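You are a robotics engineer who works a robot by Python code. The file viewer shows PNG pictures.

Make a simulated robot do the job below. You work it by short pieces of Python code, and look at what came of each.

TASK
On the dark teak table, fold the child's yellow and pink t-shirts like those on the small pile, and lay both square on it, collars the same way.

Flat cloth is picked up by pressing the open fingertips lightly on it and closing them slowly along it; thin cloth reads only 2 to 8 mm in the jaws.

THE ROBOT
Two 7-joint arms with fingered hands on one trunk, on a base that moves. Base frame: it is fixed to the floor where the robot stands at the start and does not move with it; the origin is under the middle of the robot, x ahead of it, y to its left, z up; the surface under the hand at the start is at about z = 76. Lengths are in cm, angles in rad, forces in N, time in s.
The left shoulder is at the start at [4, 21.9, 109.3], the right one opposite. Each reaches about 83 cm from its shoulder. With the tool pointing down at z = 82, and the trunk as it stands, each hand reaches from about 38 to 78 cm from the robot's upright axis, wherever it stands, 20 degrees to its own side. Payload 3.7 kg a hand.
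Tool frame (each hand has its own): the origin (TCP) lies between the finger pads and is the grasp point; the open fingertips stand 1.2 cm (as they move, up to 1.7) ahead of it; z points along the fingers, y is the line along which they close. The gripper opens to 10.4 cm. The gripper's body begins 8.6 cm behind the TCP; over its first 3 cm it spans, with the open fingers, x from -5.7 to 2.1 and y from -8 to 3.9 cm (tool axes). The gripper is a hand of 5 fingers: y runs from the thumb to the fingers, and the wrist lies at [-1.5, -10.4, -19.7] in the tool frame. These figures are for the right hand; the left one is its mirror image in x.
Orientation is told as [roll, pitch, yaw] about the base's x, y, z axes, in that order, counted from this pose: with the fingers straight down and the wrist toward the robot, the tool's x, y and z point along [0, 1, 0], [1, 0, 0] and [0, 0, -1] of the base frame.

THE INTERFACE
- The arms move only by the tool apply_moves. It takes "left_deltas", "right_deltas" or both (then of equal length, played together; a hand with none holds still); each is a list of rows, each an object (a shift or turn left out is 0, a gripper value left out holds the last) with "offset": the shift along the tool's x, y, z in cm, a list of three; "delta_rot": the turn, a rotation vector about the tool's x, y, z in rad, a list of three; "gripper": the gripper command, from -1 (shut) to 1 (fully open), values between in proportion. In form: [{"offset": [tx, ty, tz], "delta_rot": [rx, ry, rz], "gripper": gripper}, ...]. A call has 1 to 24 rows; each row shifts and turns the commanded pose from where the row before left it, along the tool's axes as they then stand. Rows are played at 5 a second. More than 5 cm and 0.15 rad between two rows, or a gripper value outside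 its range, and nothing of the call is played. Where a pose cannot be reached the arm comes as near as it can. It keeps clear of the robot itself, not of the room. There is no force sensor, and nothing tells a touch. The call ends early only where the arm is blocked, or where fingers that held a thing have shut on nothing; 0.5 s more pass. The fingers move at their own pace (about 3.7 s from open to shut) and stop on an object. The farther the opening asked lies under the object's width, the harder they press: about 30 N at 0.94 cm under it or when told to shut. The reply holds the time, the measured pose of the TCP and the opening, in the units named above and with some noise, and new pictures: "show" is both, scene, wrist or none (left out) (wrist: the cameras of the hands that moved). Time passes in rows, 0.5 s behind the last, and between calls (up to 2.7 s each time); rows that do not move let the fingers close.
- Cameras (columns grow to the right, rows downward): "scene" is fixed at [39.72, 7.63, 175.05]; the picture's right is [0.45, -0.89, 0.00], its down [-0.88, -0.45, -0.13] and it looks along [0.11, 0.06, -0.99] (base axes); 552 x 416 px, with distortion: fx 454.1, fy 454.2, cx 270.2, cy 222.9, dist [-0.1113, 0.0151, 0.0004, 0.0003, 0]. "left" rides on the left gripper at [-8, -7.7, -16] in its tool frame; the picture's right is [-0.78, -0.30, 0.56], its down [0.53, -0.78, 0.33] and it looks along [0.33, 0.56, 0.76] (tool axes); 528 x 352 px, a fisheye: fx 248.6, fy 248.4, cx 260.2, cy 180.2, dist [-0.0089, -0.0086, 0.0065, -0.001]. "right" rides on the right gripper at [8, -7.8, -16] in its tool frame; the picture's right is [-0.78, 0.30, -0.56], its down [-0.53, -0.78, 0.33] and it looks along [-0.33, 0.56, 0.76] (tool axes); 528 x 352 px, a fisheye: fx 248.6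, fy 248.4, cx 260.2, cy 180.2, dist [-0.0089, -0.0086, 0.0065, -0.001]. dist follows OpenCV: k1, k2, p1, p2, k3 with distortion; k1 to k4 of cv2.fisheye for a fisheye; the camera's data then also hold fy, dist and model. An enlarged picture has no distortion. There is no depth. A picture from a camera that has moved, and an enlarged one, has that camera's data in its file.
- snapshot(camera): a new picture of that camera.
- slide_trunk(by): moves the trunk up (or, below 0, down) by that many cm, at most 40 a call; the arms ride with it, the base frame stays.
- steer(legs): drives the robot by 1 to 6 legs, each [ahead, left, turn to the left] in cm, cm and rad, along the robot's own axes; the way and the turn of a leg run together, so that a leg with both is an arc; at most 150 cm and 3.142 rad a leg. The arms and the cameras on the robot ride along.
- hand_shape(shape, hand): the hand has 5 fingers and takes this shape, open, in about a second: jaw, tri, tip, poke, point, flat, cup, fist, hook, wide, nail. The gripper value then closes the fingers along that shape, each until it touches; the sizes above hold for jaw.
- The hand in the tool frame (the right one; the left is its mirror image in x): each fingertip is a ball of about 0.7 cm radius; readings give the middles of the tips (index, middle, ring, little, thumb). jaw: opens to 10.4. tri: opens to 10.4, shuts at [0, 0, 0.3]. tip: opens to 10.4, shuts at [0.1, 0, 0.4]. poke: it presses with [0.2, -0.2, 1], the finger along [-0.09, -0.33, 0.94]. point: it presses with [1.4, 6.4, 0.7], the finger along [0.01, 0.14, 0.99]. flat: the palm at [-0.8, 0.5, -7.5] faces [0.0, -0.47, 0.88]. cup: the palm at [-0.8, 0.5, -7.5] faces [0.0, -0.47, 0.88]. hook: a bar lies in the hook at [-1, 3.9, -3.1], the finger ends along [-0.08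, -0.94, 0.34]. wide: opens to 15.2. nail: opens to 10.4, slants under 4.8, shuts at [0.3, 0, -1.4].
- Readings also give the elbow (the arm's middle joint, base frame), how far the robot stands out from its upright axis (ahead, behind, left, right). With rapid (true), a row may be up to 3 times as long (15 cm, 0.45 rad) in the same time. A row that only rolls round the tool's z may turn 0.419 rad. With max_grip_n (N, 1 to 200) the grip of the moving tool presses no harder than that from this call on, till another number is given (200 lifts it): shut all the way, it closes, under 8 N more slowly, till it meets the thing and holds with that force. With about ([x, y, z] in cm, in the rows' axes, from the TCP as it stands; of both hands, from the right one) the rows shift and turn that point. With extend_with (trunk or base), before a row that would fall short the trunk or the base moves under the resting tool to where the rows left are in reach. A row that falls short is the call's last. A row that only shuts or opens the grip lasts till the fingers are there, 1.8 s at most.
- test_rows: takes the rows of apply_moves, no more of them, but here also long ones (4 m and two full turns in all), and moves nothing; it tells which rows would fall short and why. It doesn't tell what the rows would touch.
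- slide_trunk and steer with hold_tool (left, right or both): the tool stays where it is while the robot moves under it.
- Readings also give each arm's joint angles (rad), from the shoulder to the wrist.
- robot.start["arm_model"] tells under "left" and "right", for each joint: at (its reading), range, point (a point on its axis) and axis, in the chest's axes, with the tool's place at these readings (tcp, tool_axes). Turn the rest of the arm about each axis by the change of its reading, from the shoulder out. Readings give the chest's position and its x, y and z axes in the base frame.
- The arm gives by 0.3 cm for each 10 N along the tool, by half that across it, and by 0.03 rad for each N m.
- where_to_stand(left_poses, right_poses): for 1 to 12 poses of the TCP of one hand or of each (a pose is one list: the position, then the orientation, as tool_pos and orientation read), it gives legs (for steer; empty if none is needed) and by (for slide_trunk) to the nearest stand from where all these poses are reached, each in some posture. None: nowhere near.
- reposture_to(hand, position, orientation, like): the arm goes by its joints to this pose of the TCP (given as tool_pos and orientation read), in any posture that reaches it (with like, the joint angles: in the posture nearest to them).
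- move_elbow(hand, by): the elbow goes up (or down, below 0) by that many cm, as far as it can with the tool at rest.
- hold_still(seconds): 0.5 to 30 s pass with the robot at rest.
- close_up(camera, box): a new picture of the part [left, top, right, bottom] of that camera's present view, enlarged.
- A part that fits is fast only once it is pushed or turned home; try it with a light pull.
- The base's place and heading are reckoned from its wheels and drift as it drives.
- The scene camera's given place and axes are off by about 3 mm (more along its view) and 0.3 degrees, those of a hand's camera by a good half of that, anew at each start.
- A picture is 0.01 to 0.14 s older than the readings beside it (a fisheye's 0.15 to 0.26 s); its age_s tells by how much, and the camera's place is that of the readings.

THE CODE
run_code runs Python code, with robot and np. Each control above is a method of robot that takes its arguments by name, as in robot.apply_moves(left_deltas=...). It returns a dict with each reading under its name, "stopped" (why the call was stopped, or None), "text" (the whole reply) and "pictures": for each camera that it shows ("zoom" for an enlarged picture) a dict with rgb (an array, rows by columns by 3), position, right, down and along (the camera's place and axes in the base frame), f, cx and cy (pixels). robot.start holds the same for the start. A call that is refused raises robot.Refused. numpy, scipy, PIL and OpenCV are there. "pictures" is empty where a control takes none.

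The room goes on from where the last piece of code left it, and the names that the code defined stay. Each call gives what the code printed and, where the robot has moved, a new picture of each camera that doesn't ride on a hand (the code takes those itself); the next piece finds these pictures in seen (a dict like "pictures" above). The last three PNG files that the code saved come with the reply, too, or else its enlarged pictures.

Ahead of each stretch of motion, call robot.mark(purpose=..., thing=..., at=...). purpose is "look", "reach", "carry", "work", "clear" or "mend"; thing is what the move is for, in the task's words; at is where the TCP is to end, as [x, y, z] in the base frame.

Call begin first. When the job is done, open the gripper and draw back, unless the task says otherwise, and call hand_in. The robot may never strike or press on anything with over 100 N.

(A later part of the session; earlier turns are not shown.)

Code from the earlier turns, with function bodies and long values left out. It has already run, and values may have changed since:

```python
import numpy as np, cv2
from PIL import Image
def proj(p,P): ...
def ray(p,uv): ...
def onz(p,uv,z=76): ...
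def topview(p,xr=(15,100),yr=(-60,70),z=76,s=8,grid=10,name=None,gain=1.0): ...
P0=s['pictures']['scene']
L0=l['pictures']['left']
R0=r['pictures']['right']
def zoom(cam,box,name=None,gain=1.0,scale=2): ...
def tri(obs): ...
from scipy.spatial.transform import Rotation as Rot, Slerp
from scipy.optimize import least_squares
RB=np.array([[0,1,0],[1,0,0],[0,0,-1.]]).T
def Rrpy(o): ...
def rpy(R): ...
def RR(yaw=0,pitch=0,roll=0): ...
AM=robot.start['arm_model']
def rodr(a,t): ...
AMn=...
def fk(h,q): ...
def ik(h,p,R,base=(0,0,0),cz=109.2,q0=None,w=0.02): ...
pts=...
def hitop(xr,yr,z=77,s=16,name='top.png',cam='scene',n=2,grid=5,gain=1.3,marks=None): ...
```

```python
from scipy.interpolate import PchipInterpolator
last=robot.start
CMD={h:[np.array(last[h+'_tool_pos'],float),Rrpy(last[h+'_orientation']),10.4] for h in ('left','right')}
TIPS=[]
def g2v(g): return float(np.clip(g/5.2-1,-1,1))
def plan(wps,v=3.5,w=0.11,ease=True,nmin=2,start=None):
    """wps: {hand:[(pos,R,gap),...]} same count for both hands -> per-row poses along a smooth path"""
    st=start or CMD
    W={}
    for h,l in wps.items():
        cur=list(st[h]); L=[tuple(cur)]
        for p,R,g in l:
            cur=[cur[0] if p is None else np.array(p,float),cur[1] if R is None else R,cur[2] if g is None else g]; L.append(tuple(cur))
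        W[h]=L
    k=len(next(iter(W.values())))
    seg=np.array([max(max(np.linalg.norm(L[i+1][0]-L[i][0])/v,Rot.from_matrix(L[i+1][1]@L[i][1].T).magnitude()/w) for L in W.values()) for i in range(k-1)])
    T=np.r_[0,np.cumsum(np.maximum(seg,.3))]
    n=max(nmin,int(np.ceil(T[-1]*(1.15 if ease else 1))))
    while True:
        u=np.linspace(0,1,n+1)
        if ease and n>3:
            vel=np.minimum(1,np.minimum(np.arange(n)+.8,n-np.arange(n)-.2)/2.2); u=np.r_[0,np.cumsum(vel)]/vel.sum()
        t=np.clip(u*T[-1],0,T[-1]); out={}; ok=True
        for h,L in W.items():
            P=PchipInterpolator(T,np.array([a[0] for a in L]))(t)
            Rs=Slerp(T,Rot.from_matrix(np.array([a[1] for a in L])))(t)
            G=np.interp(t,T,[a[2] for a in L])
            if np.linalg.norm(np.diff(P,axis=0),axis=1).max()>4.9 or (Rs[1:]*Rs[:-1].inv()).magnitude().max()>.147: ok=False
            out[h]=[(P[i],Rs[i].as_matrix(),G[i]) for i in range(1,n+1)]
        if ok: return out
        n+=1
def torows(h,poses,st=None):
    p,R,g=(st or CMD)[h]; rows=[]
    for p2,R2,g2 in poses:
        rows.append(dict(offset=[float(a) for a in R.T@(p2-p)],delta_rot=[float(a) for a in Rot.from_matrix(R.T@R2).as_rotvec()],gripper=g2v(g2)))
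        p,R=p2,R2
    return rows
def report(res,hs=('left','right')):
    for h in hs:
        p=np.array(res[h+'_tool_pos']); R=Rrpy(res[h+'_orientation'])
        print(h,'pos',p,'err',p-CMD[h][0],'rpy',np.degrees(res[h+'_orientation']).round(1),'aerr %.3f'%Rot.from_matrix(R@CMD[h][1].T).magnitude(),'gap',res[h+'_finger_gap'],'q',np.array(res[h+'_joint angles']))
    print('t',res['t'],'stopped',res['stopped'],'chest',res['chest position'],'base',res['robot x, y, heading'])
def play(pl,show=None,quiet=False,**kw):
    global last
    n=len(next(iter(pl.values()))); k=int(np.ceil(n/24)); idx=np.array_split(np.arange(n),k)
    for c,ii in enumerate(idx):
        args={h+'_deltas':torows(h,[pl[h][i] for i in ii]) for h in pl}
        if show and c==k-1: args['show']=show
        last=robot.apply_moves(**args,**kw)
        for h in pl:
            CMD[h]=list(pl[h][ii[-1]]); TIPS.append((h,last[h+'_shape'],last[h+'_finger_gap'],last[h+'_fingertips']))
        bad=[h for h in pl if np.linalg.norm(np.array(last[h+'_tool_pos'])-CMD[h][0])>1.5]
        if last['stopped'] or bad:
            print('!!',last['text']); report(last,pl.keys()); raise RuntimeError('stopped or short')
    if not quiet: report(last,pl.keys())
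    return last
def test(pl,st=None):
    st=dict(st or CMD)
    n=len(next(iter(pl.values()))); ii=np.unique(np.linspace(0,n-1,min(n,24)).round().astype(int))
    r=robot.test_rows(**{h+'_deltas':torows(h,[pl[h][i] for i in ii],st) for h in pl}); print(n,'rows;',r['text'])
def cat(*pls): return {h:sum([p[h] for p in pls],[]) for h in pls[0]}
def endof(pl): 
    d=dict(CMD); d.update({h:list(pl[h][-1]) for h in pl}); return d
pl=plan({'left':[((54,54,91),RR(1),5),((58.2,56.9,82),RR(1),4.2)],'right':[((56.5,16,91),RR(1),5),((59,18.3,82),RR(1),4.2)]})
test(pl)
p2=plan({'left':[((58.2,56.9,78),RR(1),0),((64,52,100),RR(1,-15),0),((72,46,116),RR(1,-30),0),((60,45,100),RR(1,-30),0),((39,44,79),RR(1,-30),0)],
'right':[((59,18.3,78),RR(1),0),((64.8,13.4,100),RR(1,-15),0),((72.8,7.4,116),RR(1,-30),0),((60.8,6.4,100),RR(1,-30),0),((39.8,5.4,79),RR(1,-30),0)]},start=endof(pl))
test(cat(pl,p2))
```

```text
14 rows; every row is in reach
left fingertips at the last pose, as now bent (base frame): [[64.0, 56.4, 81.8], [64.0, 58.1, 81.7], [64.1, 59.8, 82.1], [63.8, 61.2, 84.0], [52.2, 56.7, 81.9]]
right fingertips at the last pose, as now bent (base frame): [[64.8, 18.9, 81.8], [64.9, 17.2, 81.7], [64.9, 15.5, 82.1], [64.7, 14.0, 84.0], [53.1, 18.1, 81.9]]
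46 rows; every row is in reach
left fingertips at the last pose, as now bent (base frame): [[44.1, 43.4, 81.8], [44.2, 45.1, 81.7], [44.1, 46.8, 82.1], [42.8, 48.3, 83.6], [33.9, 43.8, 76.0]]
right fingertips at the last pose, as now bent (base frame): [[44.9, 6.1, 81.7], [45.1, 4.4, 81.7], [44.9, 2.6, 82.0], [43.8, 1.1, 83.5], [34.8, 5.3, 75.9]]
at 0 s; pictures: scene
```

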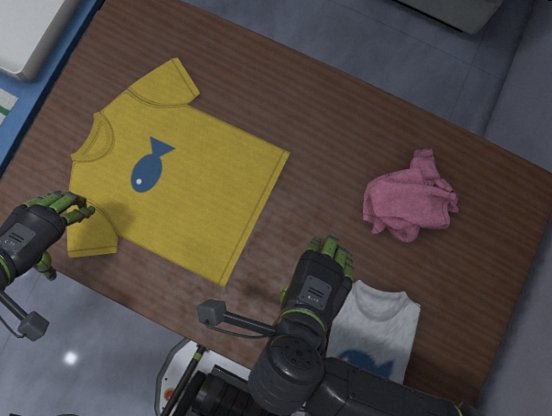

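```python
robot.mark(purpose='reach',thing='yellow t-shirt',at=[58.2,56.9,78])
play(pl)
for h in ('left','right'): print(last[h+'_fingertips'])
L1=robot.snapshot(camera='left')['pictures']['left']; R1=robot.snapshot(camera='right')['pictures']['right']
Image.fromarray(np.vstack([L1['rgb'],R1['rgb']])).resize((1056,1408),Image.LANCZOS).save('w.png')
hitop((48,72),(42,66),77,32,'top.png',cam='left',n=2,gain=1);
hitop((48,72),(10,34),77,32,'top2.png',cam='right',n=2,gain=1);
```

```text
left pos [58.16 56.85 82.07] err [-0.04 -0.05  0.07] rpy [-0.2  0.1  1.2] aerr 0.006 gap 4.05 q [ 0.9   0.93 -0.42  0.88  1.11 -1.11 -0.35]
right pos [59.   18.22 82.15] err [ 0.   -0.08  0.15] rpy [ 0.1 -0.1  1. ] aerr 0.003 gap 4.24 q [ 1.46 -0.38 -1.7   0.67 -2.18  1.15 -1.92]
t 4.1 stopped None chest [0.27, 0.34, 109.51] base [0.12, -0.38, -0.004]
[[-0.65, 2.83, 0.38], [1.15, 2.83, 0.5], [2.75, 2.89, -0.03], [4.31, 3.01, -1.27], [0.01, -2.8, 0.24]]
[[0.56, 2.83, 0.45], [-1.08, 2.78, 0.42], [-2.63, 2.86, 0.01], [-4.24, 3.13, -1.22], [-0.05, -2.85, 0.27]]
at 4 s; pictures: scene, w.png, top.png, top2.png
```

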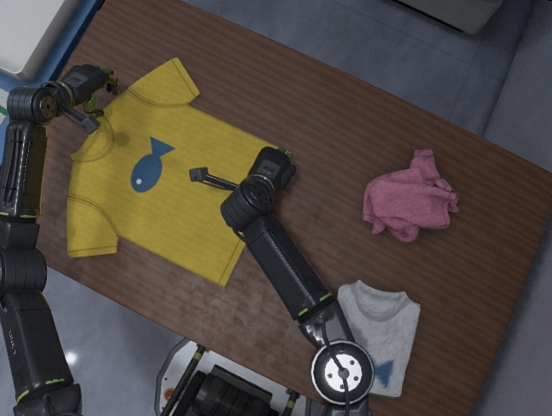

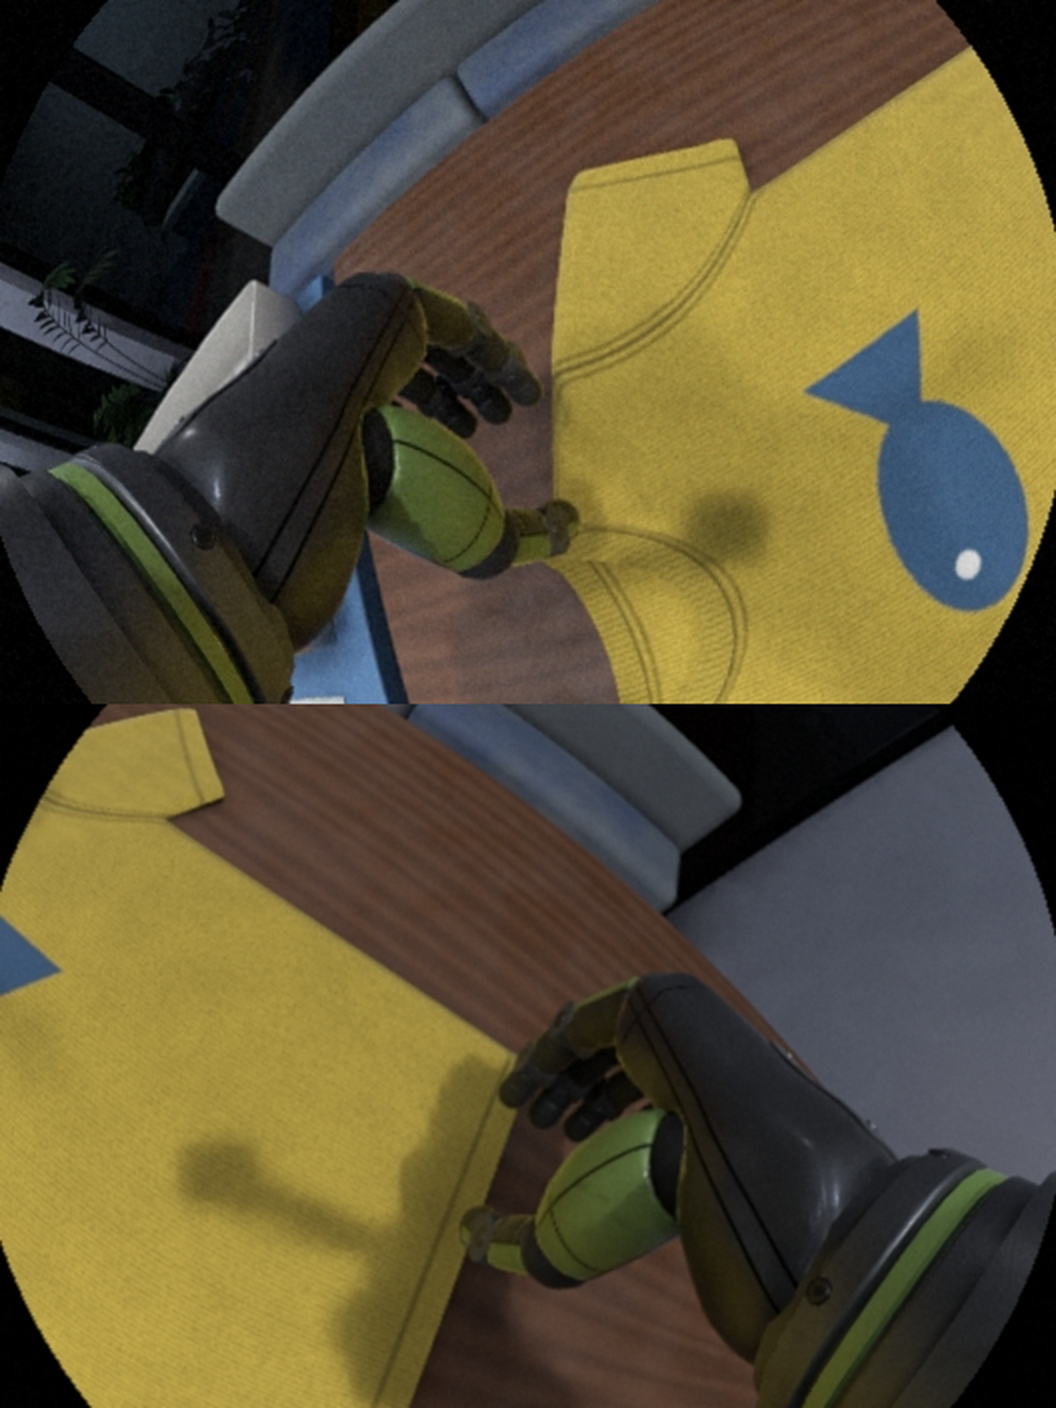

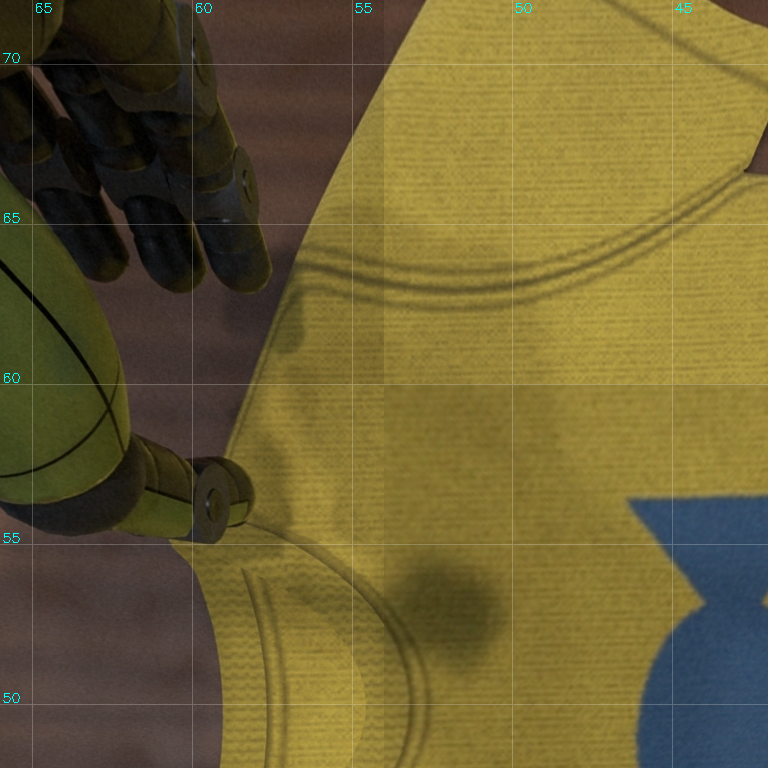

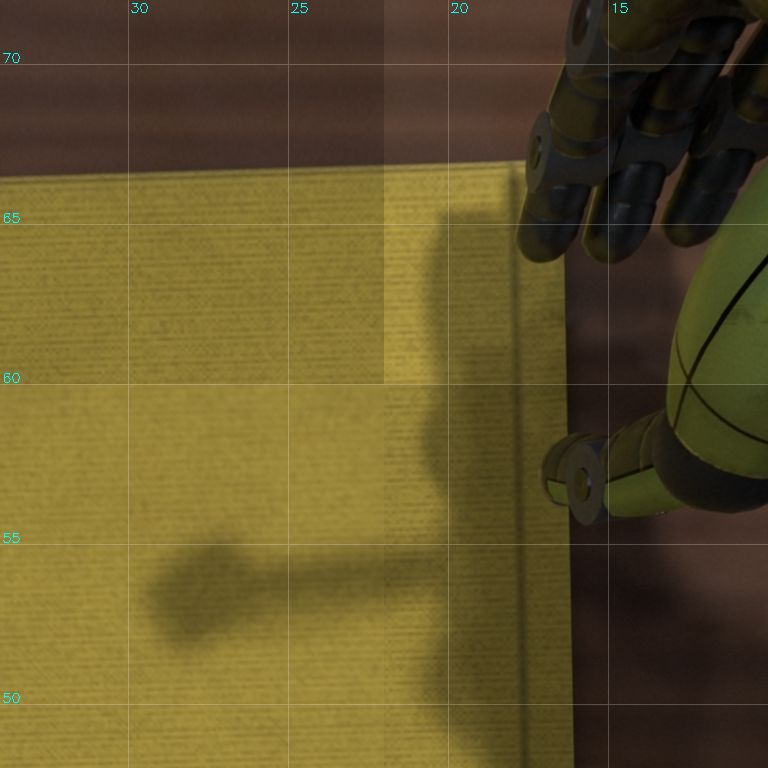

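```python
f=lambda a,b:((a+.5)/2-.5,(b+.5)/2-.5)
print(tri([(L1,f(917,309)),(R1,f(62,266))]))
print(tri([(L1,f(751,194)),(R1,f(168,115))]))
print(tri([(L1,f(737,141)),(R1,f(223,95))]))
print(tri([(L1,f(917,309)),(L0,f(588,307))]), tri([(L1,f(967.5,564.5)),(L0,f(597.5,398.5))]))
# scale of fish: scene says tail corners 6.7 apart
hitop((22,57),(-35,0),79,24,'top2.png',n=2);
```

```text
(array([56.49, 39.74, 76.65]), [0.14, 0.14])
(array([66.94, 42.57, 76.4 ]), [0.06, 0.06])
(array([70.21, 41.03, 76.84]), [0.13, 0.13])
(array([56.48, 39.98, 77.32]), [0.04, 0.04]) (array([46.32, 43.54, 76.93]), [0.02, 0.02])
at 4 s; pictures: top2.png
```

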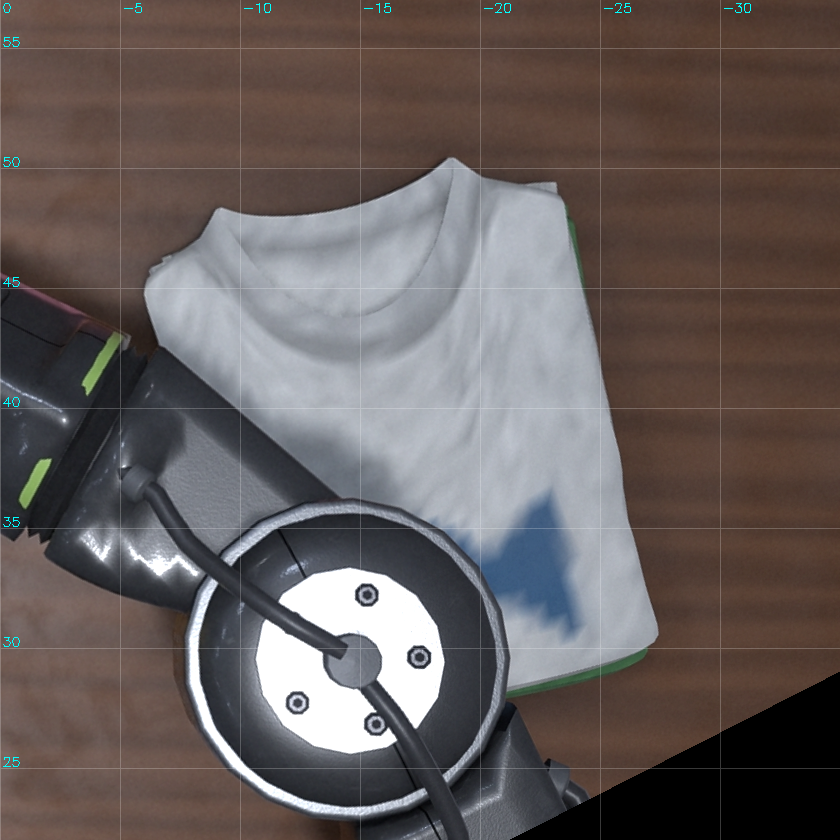

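```python
def mv(left=None,right=None,show=None,quiet=False,kw={},**k):
    w={}
    if left is not None: w['left']=left
    if right is not None: w['right']=right
    return play(plan(w,**k),show=show,quiet=quiet,**kw)
def wrists(name='w.png',hs=('left','right'),half=70,gain=1.2):
    ims=[]
    for h in hs:
        p=robot.snapshot(camera=h)['pictures'][h]
        c=proj(p,np.array(last[h+'_tool_pos'])); 
        z=robot.close_up(camera=h,box=[int(c[0]-half),int(c[1]-half*.75),int(c[0]+half),int(c[1]+half*.75)])['pictures']['zoom']['rgb']
        ims.append(np.hstack([cv2.resize(p['rgb'],(720,480),interpolation=cv2.INTER_CUBIC),cv2.resize(z,(640,480),interpolation=cv2.INTER_CUBIC)]))
    Image.fromarray(np.clip(np.vstack(ims)*gain,0,255).astype(np.uint8)).save(name)
mv([((58.3,56.3,77.6),None,None)],[((59.1,18.6,77.6),None,None)],v=1.2)
for h in ('left','right'): print(last[h+'_fingertips'])
wrists()
```

```text
!! t: 5.1
left_tool_pos: [58.18, 56.5, 79.3]
left_orientation: [-0.004, 0.002, 0.021]
left_finger_gap: 4.05
left_shape: jaw
left_fingertips: [[-0.65, 2.83, 0.38], [1.15, 2.83, 0.5], [2.75, 2.89, -0.03], [4.31, 3.01, -1.27], [0.01, -2.8, 0.24]]
left_joint angles: [0.859, 0.911, -0.417, 0.86, 1.115, -1.065, -0.36]
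left_elbow: [20.4, 46.49, 97.5]
right_tool_pos: [58.97, 18.31, 80.02]
right_orientation: [0.002, 0.0, 0.018]
right_finger_gap: 4.24
right_shape: jaw
right_fingertips: [[0.56, 2.83, 0.45], [-1.08, 2.78, 0.42], [-2.63, 2.86, 0.01], [-4.24, 3.13, -1.22], [-0.05, -2.85, 0.27]]
right_joint angles: [1.367, -0.398, -1.58, 0.632, -2.334, 1.155, -1.958]
right_elbow: [31.91, -7.8, 103.5]
right hand out of reach, approached as far as the arm can: row 3 (row 3: joint 2 at its end (1 is at the shoulder); short by 0.8 cm and 0.0 rad)
left joints allow a turn about the tool's z of: [0.349, -1.745]
right joints allow a turn about the tool's z of: [0.0, -0.698]
trunk travel left (down, up): [-33.0, 14.1]
robot x, y, heading: [0.12, -0.38, -0.004]
stands out: [65.0, 38.0, 63.0, 29.0]
chest position: [0.24, 0.35, 109.21]
chest axes: [[1.0, 0.0, -0.0024], [0.0, 1.0, -0.0032], [0.0024, 0.0032, 1.0]]
left pos [58.18 56.5  79.3 ] err [-0.12  0.2   1.7 ] rpy [-0.2  0.1  1.2] aerr 0.006 gap 4.05 q [ 0.86  0.91 -0.42  0.86  1.11 -1.06 -0.36]
right pos [58.97 18.31 80.02] err [-0.13 -0.29  2.42] rpy [0.1 0.  1. ] aerr 0.002 gap 4.24 q [ 1.37 -0.4  -1.58  0.63 -2.33  1.16 -1.96]
t 5.1 stopped None chest [0.24, 0.35, 109.21] base [0.12, -0.38, -0.004]
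Traceback (most recent call last):
  File "code10", line 15, in <module>
    mv([((58.3,56.3,77.6),None,None)],[((59.1,18.6,77.6),None,None)],v=1.2)
    ~~^^^^^^^^^^^^^^^^^^^^^^^^^^^^^^^^^^^^^^^^^^^^^^^^^^^^^^^^^^^^^^^^^^^^^
  File "code10", line 6, in mv
    return play(plan(w,**k),show=show,quiet=quiet,**kw)
  File "code7", line 55, in play
    print('!!',last['text']); report(last,pl.keys()); raise RuntimeError('stopped or short')
                                                      ^^^^^^^^^^^^^^^^^^^^^^^^^^^^^^^^^^^^^^
RuntimeError: stopped or short
at 5 s; pictures: scene
```

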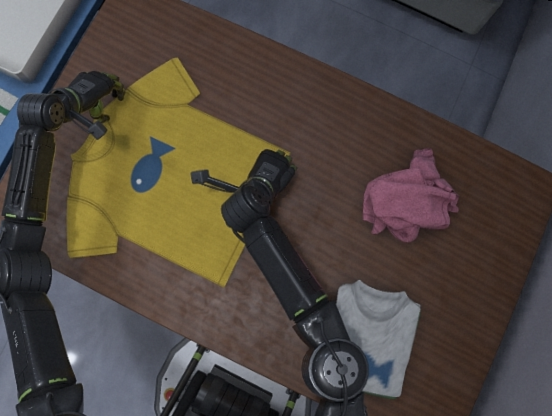

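```python
def resync(hs=('left','right')):
    for h in hs:
        CMD[h][0]=np.array(last[h+'_tool_pos'],float); CMD[h][1]=Rrpy(last[h+'_orientation'])
resync()
def margin(h,q):
    rg=AMn[h]['rg']; d=np.minimum(q-rg[:,0],rg[:,1]-q); return d.min(),int(d.argmin())+1
def chk(h,poses,base,cz,q0=None):
    q=np.array(last[h+'_joint angles']) if q0 is None else q0; out=[]
    for p,R in poses:
        q,e,pts=ik(h,p,R,base,cz,q0=q); m=margin(h,q)
        out.append('%s e%.1f m%.2f/j%d el%.2f'%(np.round(p).astype(int),e,m[0],m[1],q[3]))
    print(' ',h,' | '.join(out))
for base,cz in [((0,18,0),109),((0,22,0),109),((0,22,0),103)]:
    print(base,cz)
    chk('right',[((59,18.6,77.5),RR(0)),((73,8,116),RR(0,-30)),((38,6,78),RR(0,-25)),((62,6,77.5),RR(0)),((45,6,78),RR(0,15)),((41,25,85),RR(30)),((41,45,78),RR(60)),((41,5,78),RR(45))],base,cz)
    chk('left',[((58,56,77.5),RR(0)),((73,46,116),RR(0,-30)),((38,44,78),RR(0,-25)),((68,38,77.5),RR(0)),((41,38,78),RR(0,15)),((53,45,85),RR(-45)),((53,45,78),RR(-90)),((53,5,78),RR(-90))],base,cz)
```

```text
(0, 18, 0) 109
  right [59 19 78] e0.0 m0.47/j5 el1.31 | [ 73   8 116] e0.0 m0.47/j5 el1.07 | [38  6 78] e2.0 m0.05/j5 el2.40 | [62  6 78] e0.0 m0.41/j3 el1.37 | [45  6 78] e0.0 m0.38/j3 el1.92 | [41 25 85] e0.0 m0.53/j4 el1.98 | [41 45 78] e0.0 m0.09/j2 el1.20 | [41  5 78] e0.0 m0.37/j4 el2.15
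  left [58 56 78] e0.0 m0.88/j6 el1.44 | [ 73  46 116] e0.0 m0.81/j6 el1.10 | [38 44 78] e0.0 m0.07/j4 el2.45 | [68 38 78] e0.0 m0.82/j2 el1.04 | [41 38 78] e0.0 m0.39/j4 el2.12 | [53 45 85] e0.0 m0.81/j6 el1.62 | [53 45 78] e0.0 m0.49/j6 el1.10 | [53  5 78] e0.0 m0.33/j2 el0.85
(0, 22, 0) 109
  right [59 19 78] e0.0 m0.47/j5 el1.40 | [ 73   8 116] e0.0 m0.52/j5 el1.11 | [38  6 78] e3.6 m0.05/j5 el2.44 | [62  6 78] e0.0 m0.40/j3 el1.40 | [45  6 78] e0.0 m0.34/j3 el1.95 | [41 25 85] e0.0 m0.44/j4 el2.08 | [41 45 78] e0.0 m0.20/j2 el1.37 | [41  5 78] e0.0 m0.35/j3 el2.14
  left [58 56 78] e0.0 m0.85/j6 el1.51 | [ 73  46 116] e0.0 m0.78/j6 el1.13 | [38 44 78] e0.1 m0.05/j4 el2.46 | [68 38 78] e0.0 m0.67/j2 el1.03 | [41 38 78] e0.0 m0.34/j6 el2.11 | [53 45 85] e0.0 m0.73/j6 el1.67 | [53 45 78] e0.0 m0.49/j6 el1.17 | [53  5 78] e0.0 m0.17/j2 el0.66
(0, 22, 0) 103
  right [59 19 78] e0.0 m0.56/j5 el1.46 | [ 73   8 116] e0.0 m0.53/j7 el0.93 | [38  6 78] e3.8 m0.05/j3 el2.46 | [62  6 78] e0.0 m0.46/j3 el1.46 | [45  6 78] e0.0 m0.42/j3 el2.00 | [41 25 85] e0.0 m0.43/j4 el2.08 | [41 45 78] e0.0 m0.23/j2 el1.43 | [41  5 78] e0.0 m0.31/j4 el2.20
  left [58 56 78] e0.0 m0.77/j6 el1.57 | [ 73  46 116] e0.0 m0.79/j6 el0.95 | [38 44 78] e4.0 m0.05/j4 el2.46 | [68 38 78] e0.0 m0.68/j2 el1.10 | [41 38 78] e0.0 m0.13/j6 el2.15 | [53 45 85] e0.0 m0.52/j6 el1.68 | [53 45 78] e0.0 m0.34/j6 el1.23 | [53  5 78] e0.0 m0.18/j2 el0.76
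at 5 s; pictures: none, as the robot has not moved
```

```python
last=robot.steer(legs=[[0,20,0]],hold_tool='both')
print(last['text']); report(last)
hitop((48,72),(42,66),76.8,32,'top.png',cam='left',n=2,gain=1);
hitop((48,72),(10,34),76.8,32,'top2.png',cam='right',n=2,gain=1);
```

```text
t: 9.7
left_tool_pos: [58.29, 55.95, 79.27]
left_orientation: [-0.002, 0.002, 0.021]
left_finger_gap: 4.05
left_shape: jaw
left_fingertips: [[-0.65, 2.83, 0.38], [1.15, 2.83, 0.5], [2.75, 2.89, -0.03], [4.31, 3.01, -1.27], [0.01, -2.8, 0.24]]
left_joint angles: [0.702, 0.829, -0.532, 1.503, 0.782, -1.196, 0.342]
left_elbow: [19.71, 64.21, 93.41]
right_tool_pos: [59.0, 17.81, 80.05]
right_orientation: [0.004, 0.003, 0.017]
right_finger_gap: 4.24
right_shape: jaw
right_fingertips: [[0.56, 2.83, 0.45], [-1.08, 2.78, 0.42], [-2.63, 2.86, 0.01], [-4.24, 3.13, -1.22], [-0.05, -2.85, 0.27]]
right_joint angles: [1.382, 0.295, -1.597, 1.422, -2.351, 1.216, -1.873]
right_elbow: [34.39, -9.6, 103.38]
trunk travel left (down, up): [-33.0, 14.2]
robot x, y, heading: [0.24, 19.46, -0.003]
stands out: [65.0, 38.0, 52.0, 36.0]
chest position: [0.32, 19.75, 109.2]
chest axes: [[1.0, -0.0007, -0.0024], [0.0007, 1.0, -0.0014], [0.0024, 0.0014, 1.0]]
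left pos [58.29 55.95 79.27] err [ 0.11 -0.55 -0.03] rpy [-0.1  0.1  1.2] aerr 0.002 gap 4.05 q [ 0.7   0.83 -0.53  1.5   0.78 -1.2   0.34]
right pos [59.   17.81 80.05] err [ 0.03 -0.5   0.03] rpy [0.2 0.2 1. ] aerr 0.004 gap 4.24 q [ 1.38  0.29 -1.6   1.42 -2.35  1.22 -1.87]
t 9.7 stopped None chest [0.32, 19.75, 109.2] base [0.24, 19.46, -0.003]
at 10 s; pictures: scene, top.png, top2.png
```

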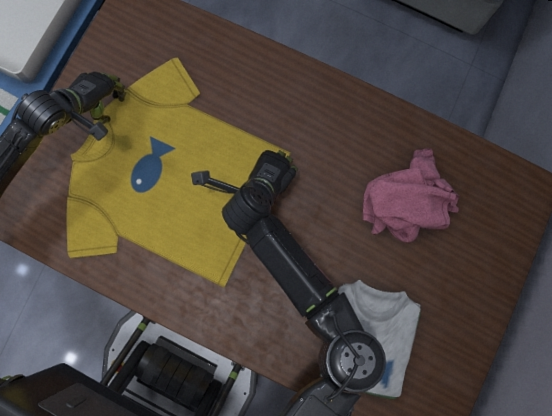

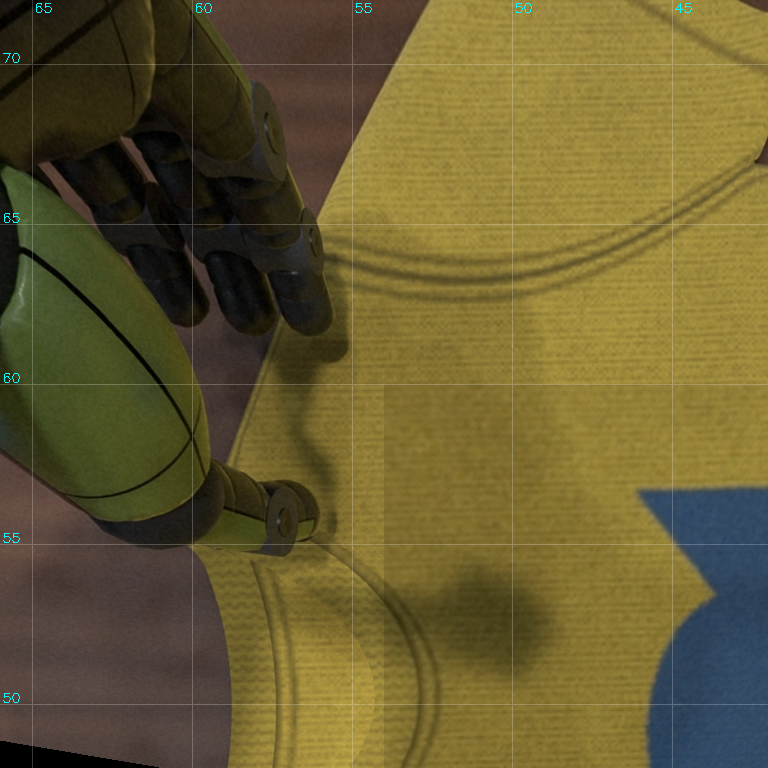

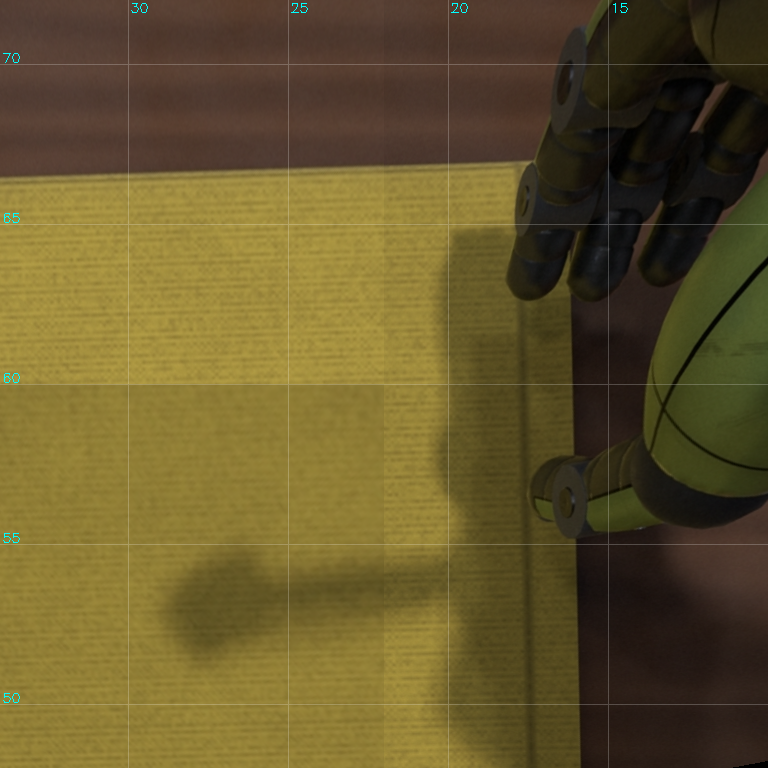

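```python
resync()
mv([((58.4,56.0,77.6),RR(1),None)],[((59.1,18.3,77.6),RR(1),None)],v=1.0)
for h in ('left','right'): print(last[h+'_fingertips'])
wrists()
```

```text
left pos [58.43 56.   77.59] err [ 0.03  0.   -0.01] rpy [-0.1  0.1  1.2] aerr 0.005 gap 4.08 q [ 0.68  0.82 -0.54  1.48  0.77 -1.15  0.34]
right pos [59.09 18.33 77.58] err [-0.01  0.03 -0.02] rpy [0.2 0.2 1. ] aerr 0.005 gap 4.24 q [ 1.34  0.27 -1.62  1.38 -2.39  1.18 -1.86]
t 11.3 stopped None chest [0.3, 19.73, 109.2] base [0.24, 19.46, -0.003]
[[-0.65, 2.74, 0.44], [1.15, 2.83, 0.5], [2.75, 2.89, -0.03], [4.31, 3.01, -1.27], [0.07, -2.92, 0.28]]
[[0.56, 2.83, 0.45], [-1.08, 2.78, 0.42], [-2.63, 2.86, 0.01], [-4.24, 3.13, -1.22], [-0.05, -2.85, 0.27]]
at 11 s; pictures: scene, w.png
```

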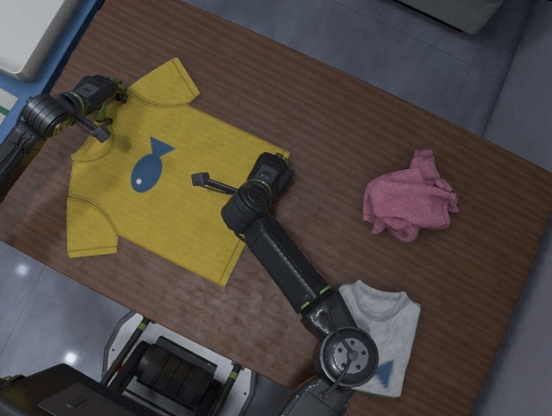

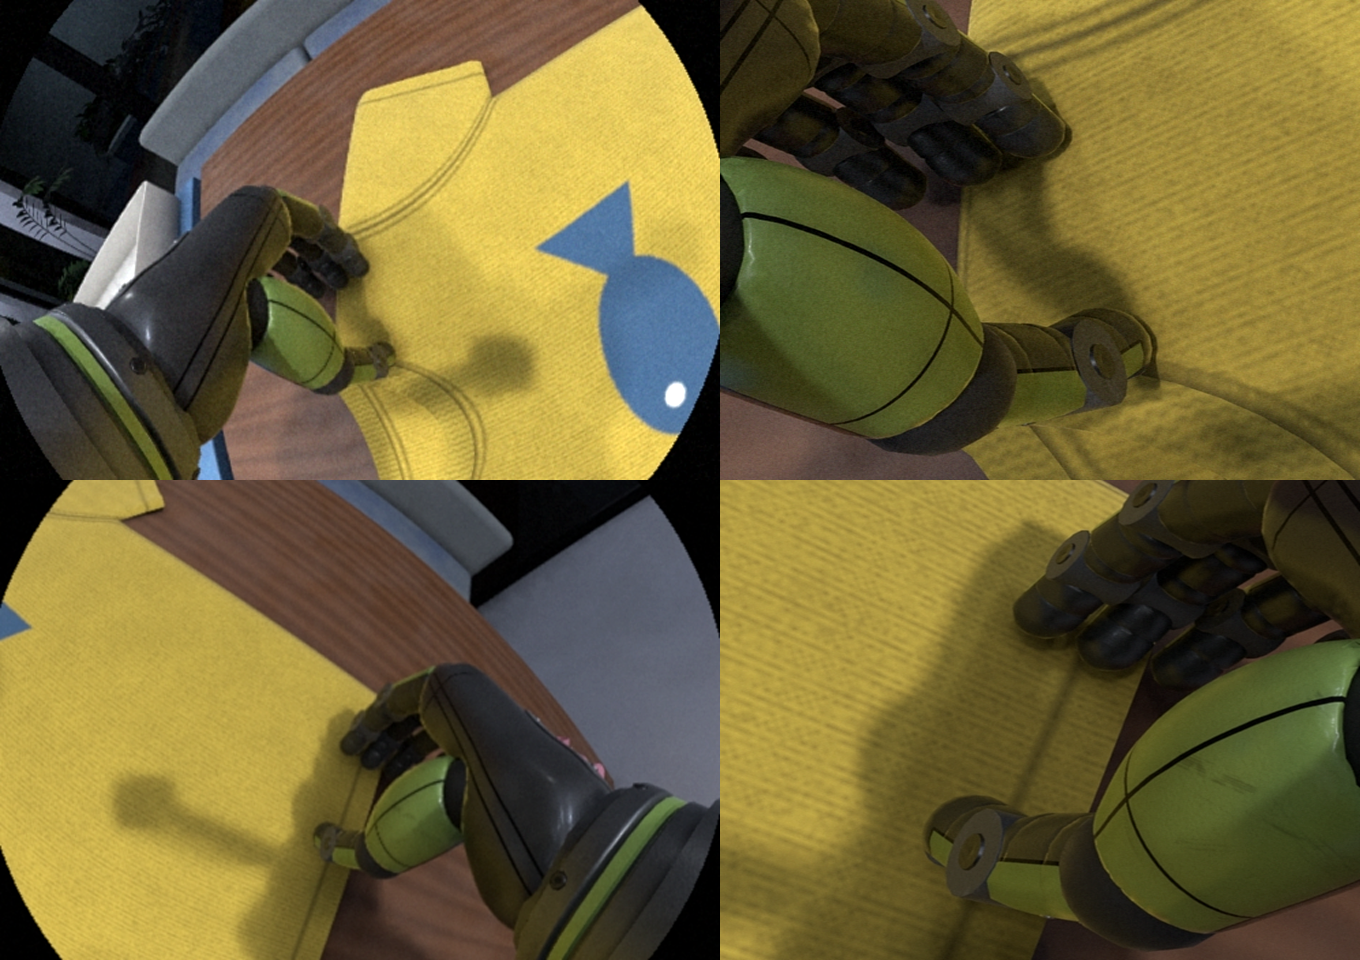

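```python
mv([((58.4,56.0,77.2),RR(1),None)],[((59.1,18.3,77.15),RR(1),None)],v=1.0,nmin=1)
for h in ('left','right'): print(last[h+'_fingertips'])
wrists()
```

```text
left pos [58.47 56.02 77.53] err [0.07 0.02 0.33] rpy [-0.2 -0.1  1.2] aerr 0.005 gap 4.14 q [ 0.68  0.81 -0.54  1.47  0.77 -1.15  0.33]
right pos [59.12 18.37 77.12] err [ 0.02  0.07 -0.03] rpy [0.1 0.1 1. ] aerr 0.003 gap 4.24 q [ 1.34  0.26 -1.62  1.36 -2.39  1.17 -1.86]
t 12.5 stopped None chest [0.22, 19.69, 109.2] base [0.24, 19.46, -0.003]
[[-0.65, 2.74, 0.44], [1.07, 2.82, 0.34], [2.75, 2.89, -0.03], [4.31, 3.01, -1.27], [0.07, -2.92, 0.28]]
[[0.56, 2.83, 0.45], [-1.08, 2.78, 0.42], [-2.63, 2.86, 0.01], [-4.24, 3.13, -1.22], [-0.05, -2.85, 0.27]]
at 12 s; pictures: scene, w.png
```

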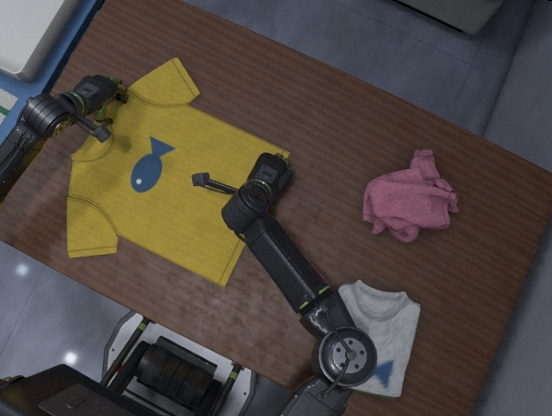

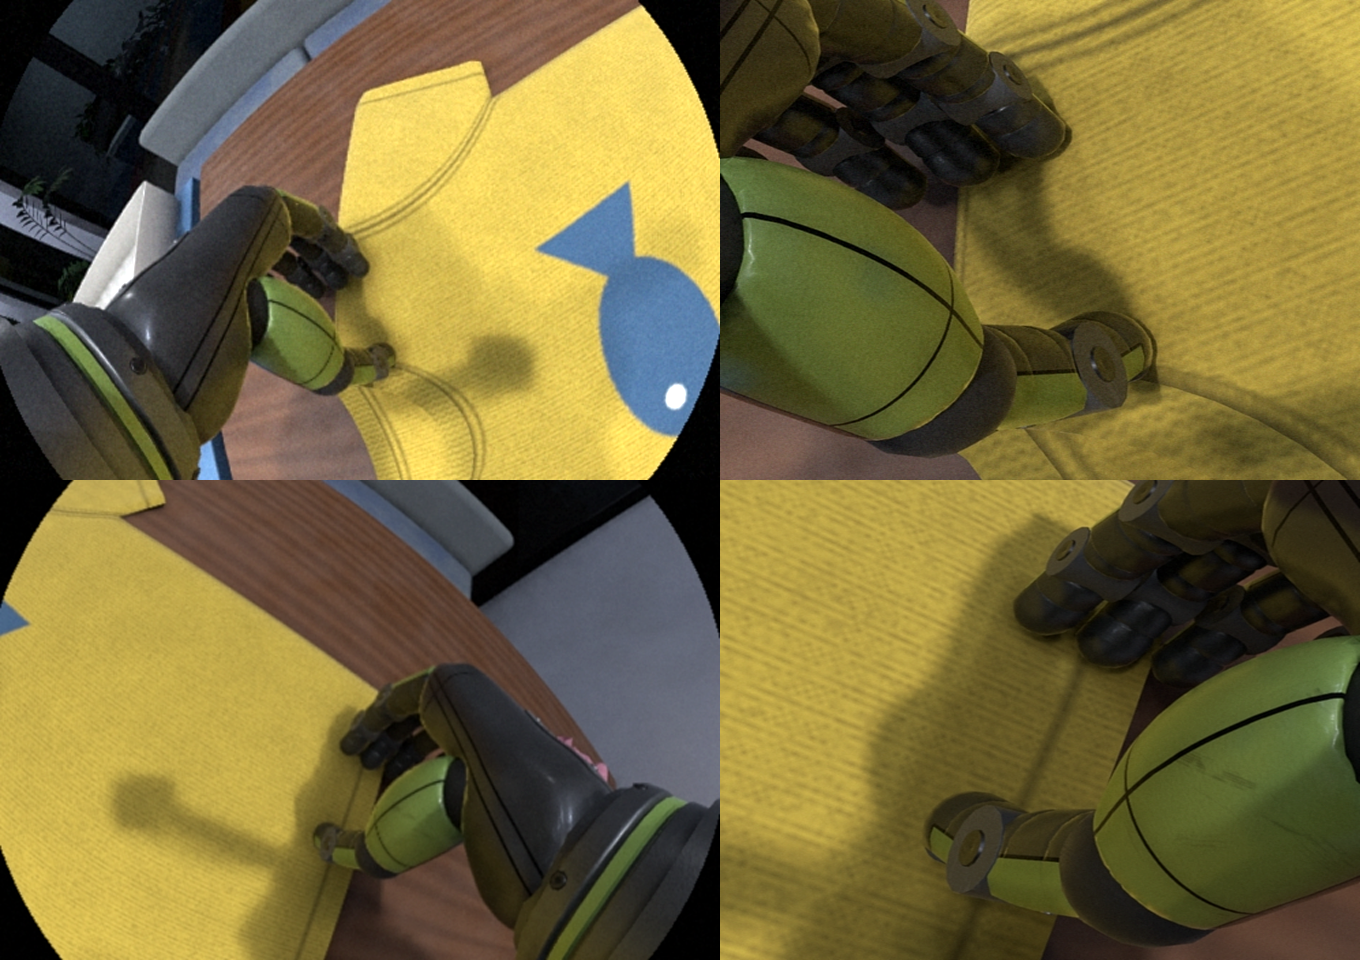

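```python
mv([((58.4,56.0,77.35),RR(1),None)],[((59.1,18.3,76.8),RR(1),None)],v=1.0,nmin=1)
for h in ('left','right'): print(last[h+'_fingertips'])
```

```text
left pos [58.48 56.04 77.5 ] err [0.08 0.04 0.15] rpy [-0.2 -0.2  1.2] aerr 0.006 gap 4.33 q [ 0.68  0.81 -0.54  1.47  0.77 -1.15  0.33]
right pos [59.2  18.39 77.05] err [0.1  0.09 0.25] rpy [ 0.2 -0.1  1.1] aerr 0.004 gap 4.28 q [ 1.33  0.26 -1.62  1.36 -2.4   1.16 -1.85]
t 13.1 stopped None chest [0.2, 19.71, 109.2] base [0.24, 19.46, -0.003]
[[-0.61, 2.82, 0.39], [1.07, 2.82, 0.34], [2.75, 2.89, -0.03], [4.31, 3.01, -1.27], [0.06, -2.9, 0.15]]
[[0.56, 2.83, 0.45], [-1.18, 2.74, 0.35], [-2.63, 2.86, 0.01], [-4.24, 3.13, -1.22], [-0.05, -2.85, 0.27]]
at 13 s; pictures: scene
```

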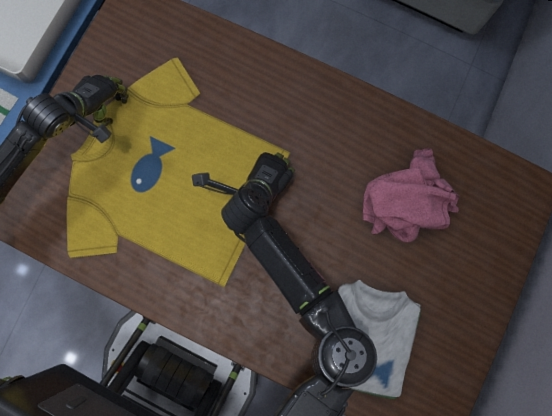

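```python
def grip(n=6,show=None,quiet=False,kw={},**gs):
    pl={h:[(CMD[h][0],CMD[h][1],x) for x in np.linspace(CMD[h][2],g,n+1)[1:]] for h,g in gs.items()}
    if min(gs.values())==0:
        for h in pl: pl[h].append(pl[h][-1])
    return play(pl,show=show,quiet=quiet,**kw)
grip(left=0,right=0,n=6)
for h in ('left','right'): print(last[h+'_fingertips'])
wrists()
```

```text
left pos [58.47 56.04 77.34] err [ 0.07  0.04 -0.01] rpy [-0.1  0.   1.2] aerr 0.004 gap 0.0 q [ 0.68  0.81 -0.54  1.47  0.77 -1.15  0.33]
right pos [59.21 18.35 77.08] err [0.11 0.05 0.28] rpy [ 0.2 -0.1  1. ] aerr 0.004 gap 0.49 q [ 1.33  0.26 -1.62  1.36 -2.4   1.16 -1.85]
t 15.2 stopped None chest [0.25, 19.73, 109.21] base [0.24, 19.46, -0.003]
[[-0.72, 0.11, 0.26], [1.07, 0.42, 0.17], [2.69, 0.37, 0.11], [4.26, 0.51, -1.21], [0.05, 1.54, -0.67]]
[[0.8, 1.11, 0.46], [-1.14, 0.62, 0.25], [-2.7, 0.58, 0.04], [-4.2, 0.81, -1.19], [0.22, 0.34, -0.22]]
at 17 s; pictures: scene, w.png
```

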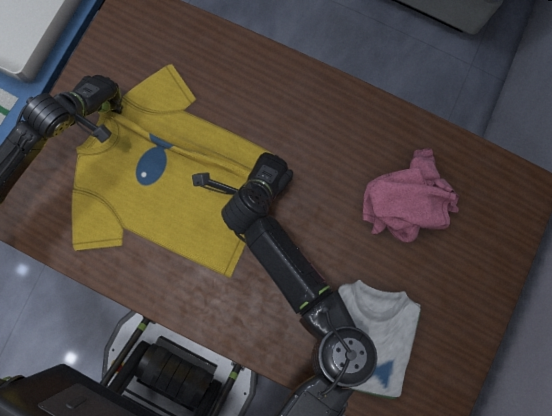

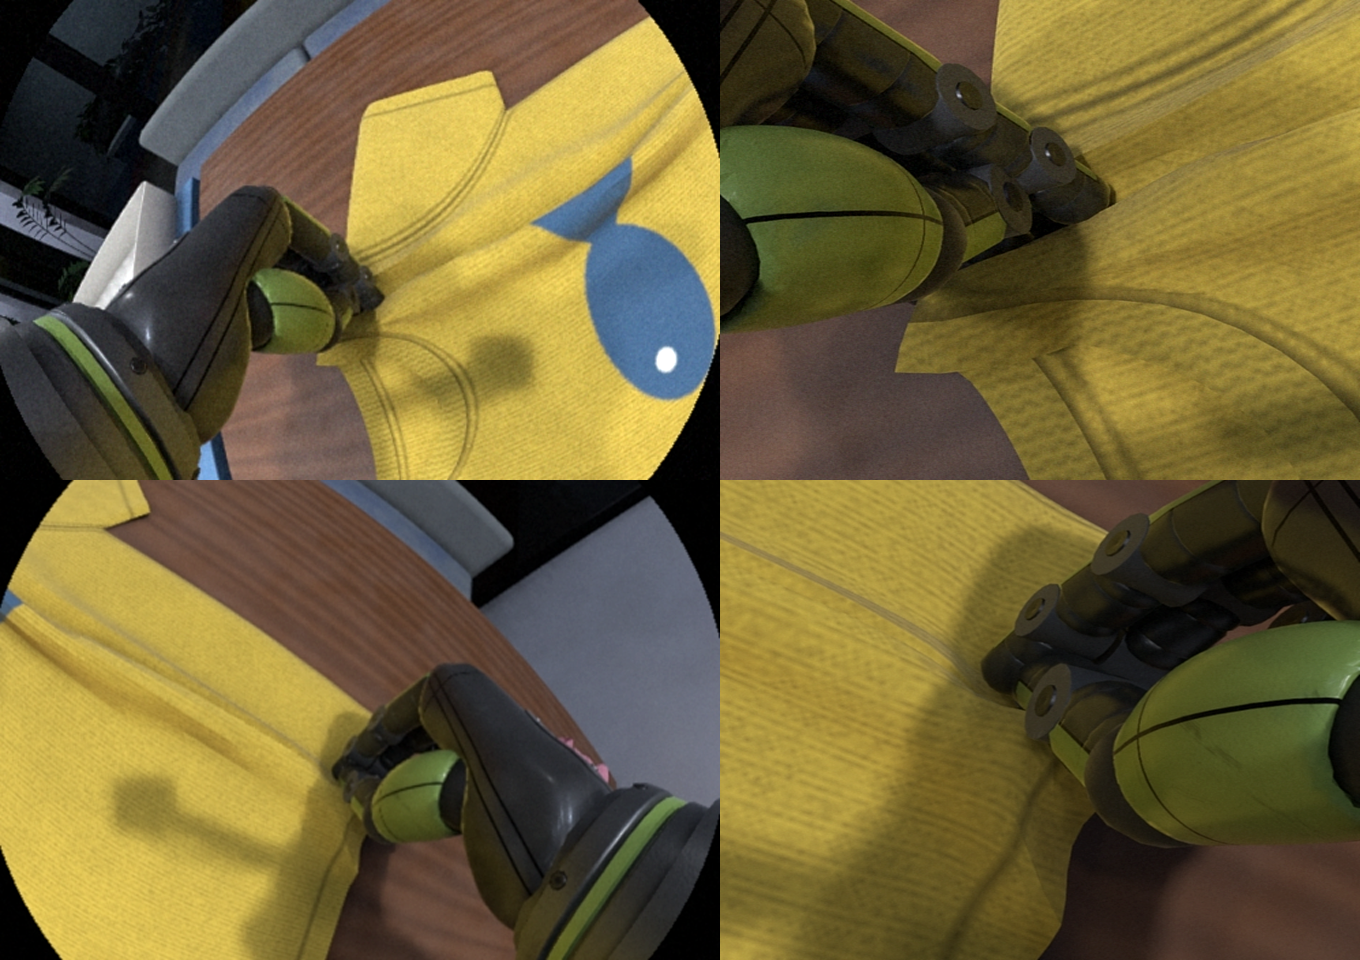

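```python
robot.mark(purpose='work',thing='yellow t-shirt',at=[40,45,79])
mv([((58.4,56.2,84),RR(1),None)],[((59.1,18.1,83.6),RR(1),None)],v=1.5)
for h in ('left','right'): print(last[h+'_fingertips'])
wrists()
```

```text
!! t: 17.4
left_tool_pos: [58.43, 56.06, 77.46]
left_orientation: [-0.002, 0.002, 0.021]
left_finger_gap: 0.0
left_shape: jaw
left_fingertips: [[-0.81, 0.13, 0.32], [0.96, -0.43, 0.14], [2.69, -0.09, -0.02], [4.31, 0.07, -1.24], [0.03, 1.61, -0.37]]
left_joint angles: [0.681, 0.815, -0.538, 1.468, 0.77, -1.15, 0.33]
left_elbow: [19.61, 63.9, 92.8]
right_tool_pos: [59.2, 18.36, 77.1]
right_orientation: [0.002, 0.002, 0.017]
right_finger_gap: 0.08
right_shape: jaw
right_fingertips: [[0.64, 0.99, 0.47], [-0.88, 0.31, 0.26], [-2.75, 0.17, 0.07], [-4.3, 0.42, -1.24], [0.07, 0.73, -0.34]]
right_joint angles: [1.337, 0.262, -1.625, 1.363, -2.395, 1.164, -1.857]
right_elbow: [34.3, -8.69, 101.93]
left joints allow a turn about the tool's z of: [1.396, -2.094]
right joints allow a turn about the tool's z of: [1.396, -0.698]
trunk travel left (down, up): [-33.0, 14.2]
robot x, y, heading: [0.24, 19.46, -0.003]
stands out: [64.0, 38.0, 52.0, 35.0]
chest position: [0.27, 19.72, 109.2]
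chest axes: [[1.0, -0.0007, -0.0017], [0.0007, 1.0, -0.0012], [0.0017, 0.0012, 1.0]]
stopped in row 1 (left hand): the held thing left the tool; the commanded pose is now the measured one
left pos [58.43 56.06 77.46] err [ 0.03 -0.14 -6.54] rpy [-0.1  0.1  1.2] aerr 0.005 gap 0.0 q [ 0.68  0.81 -0.54  1.47  0.77 -1.15  0.33]
right pos [59.2  18.36 77.1 ] err [ 0.1   0.26 -6.5 ] rpy [0.1 0.1 1. ] aerr 0.003 gap 0.08 q [ 1.34  0.26 -1.62  1.36 -2.4   1.16 -1.86]
t 17.4 stopped stopped in row 1 (left hand): the held thing left the tool; the commanded pose is now the measured one chest [0.27, 19.72, 109.2] base [0.24, 19.46, -0.003]
Traceback (most recent call last):
  File "code17", line 3, in <module>
    mv([((58.4,56.2,84),RR(1),None)],[((59.1,18.1,83.6),RR(1),None)],v=1.5)
    ~~^^^^^^^^^^^^^^^^^^^^^^^^^^^^^^^^^^^^^^^^^^^^^^^^^^^^^^^^^^^^^^^^^^^^^
  File "code10", line 6, in mv
    return play(plan(w,**k),show=show,quiet=quiet,**kw)
  File "code7", line 55, in play
    print('!!',last['text']); report(last,pl.keys()); raise RuntimeError('stopped or short')
                                                      ^^^^^^^^^^^^^^^^^^^^^^^^^^^^^^^^^^^^^^
RuntimeError: stopped or short
at 18 s; pictures: scene
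```

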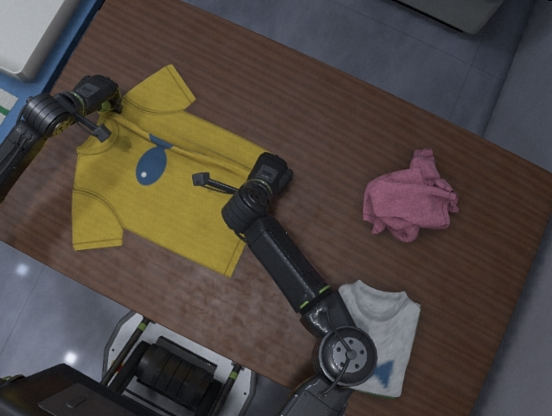

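```python
resync()
mv([((58.4,56.1,82.5),RR(1),None)],[((59.1,18.2,82.1),RR(1),None)],v=1.5)
for h in ('left','right'): print(last[h+'_fingertips'])
wrists()
```

```text
left pos [58.41 56.1  82.55] err [0.01 0.   0.05] rpy [-0.1  0.1  1.2] aerr 0.005 gap 0.0 q [ 0.76  0.84 -0.52  1.53  0.81 -1.27  0.34]
right pos [59.1  18.18 82.16] err [ 0.   -0.02  0.06] rpy [0.2 0.2 1. ] aerr 0.004 gap 0.0 q [ 1.42  0.29 -1.58  1.43 -2.31  1.24 -1.88]
t 20.8 stopped None chest [0.34, 19.73, 109.17] base [0.24, 19.46, -0.003]
[[-0.74, 0.18, 0.32], [1.08, -0.56, 0.0], [2.74, 0.23, -0.01], [4.17, 0.53, -1.25], [0.09, 1.49, -0.43]]
[[0.76, 1.03, 0.48], [-0.88, 0.31, 0.26], [-2.73, 0.41, 0.06], [-4.3, 0.47, -1.21], [0.07, 0.73, -0.34]]
at 21 s; pictures: scene, w.png
```

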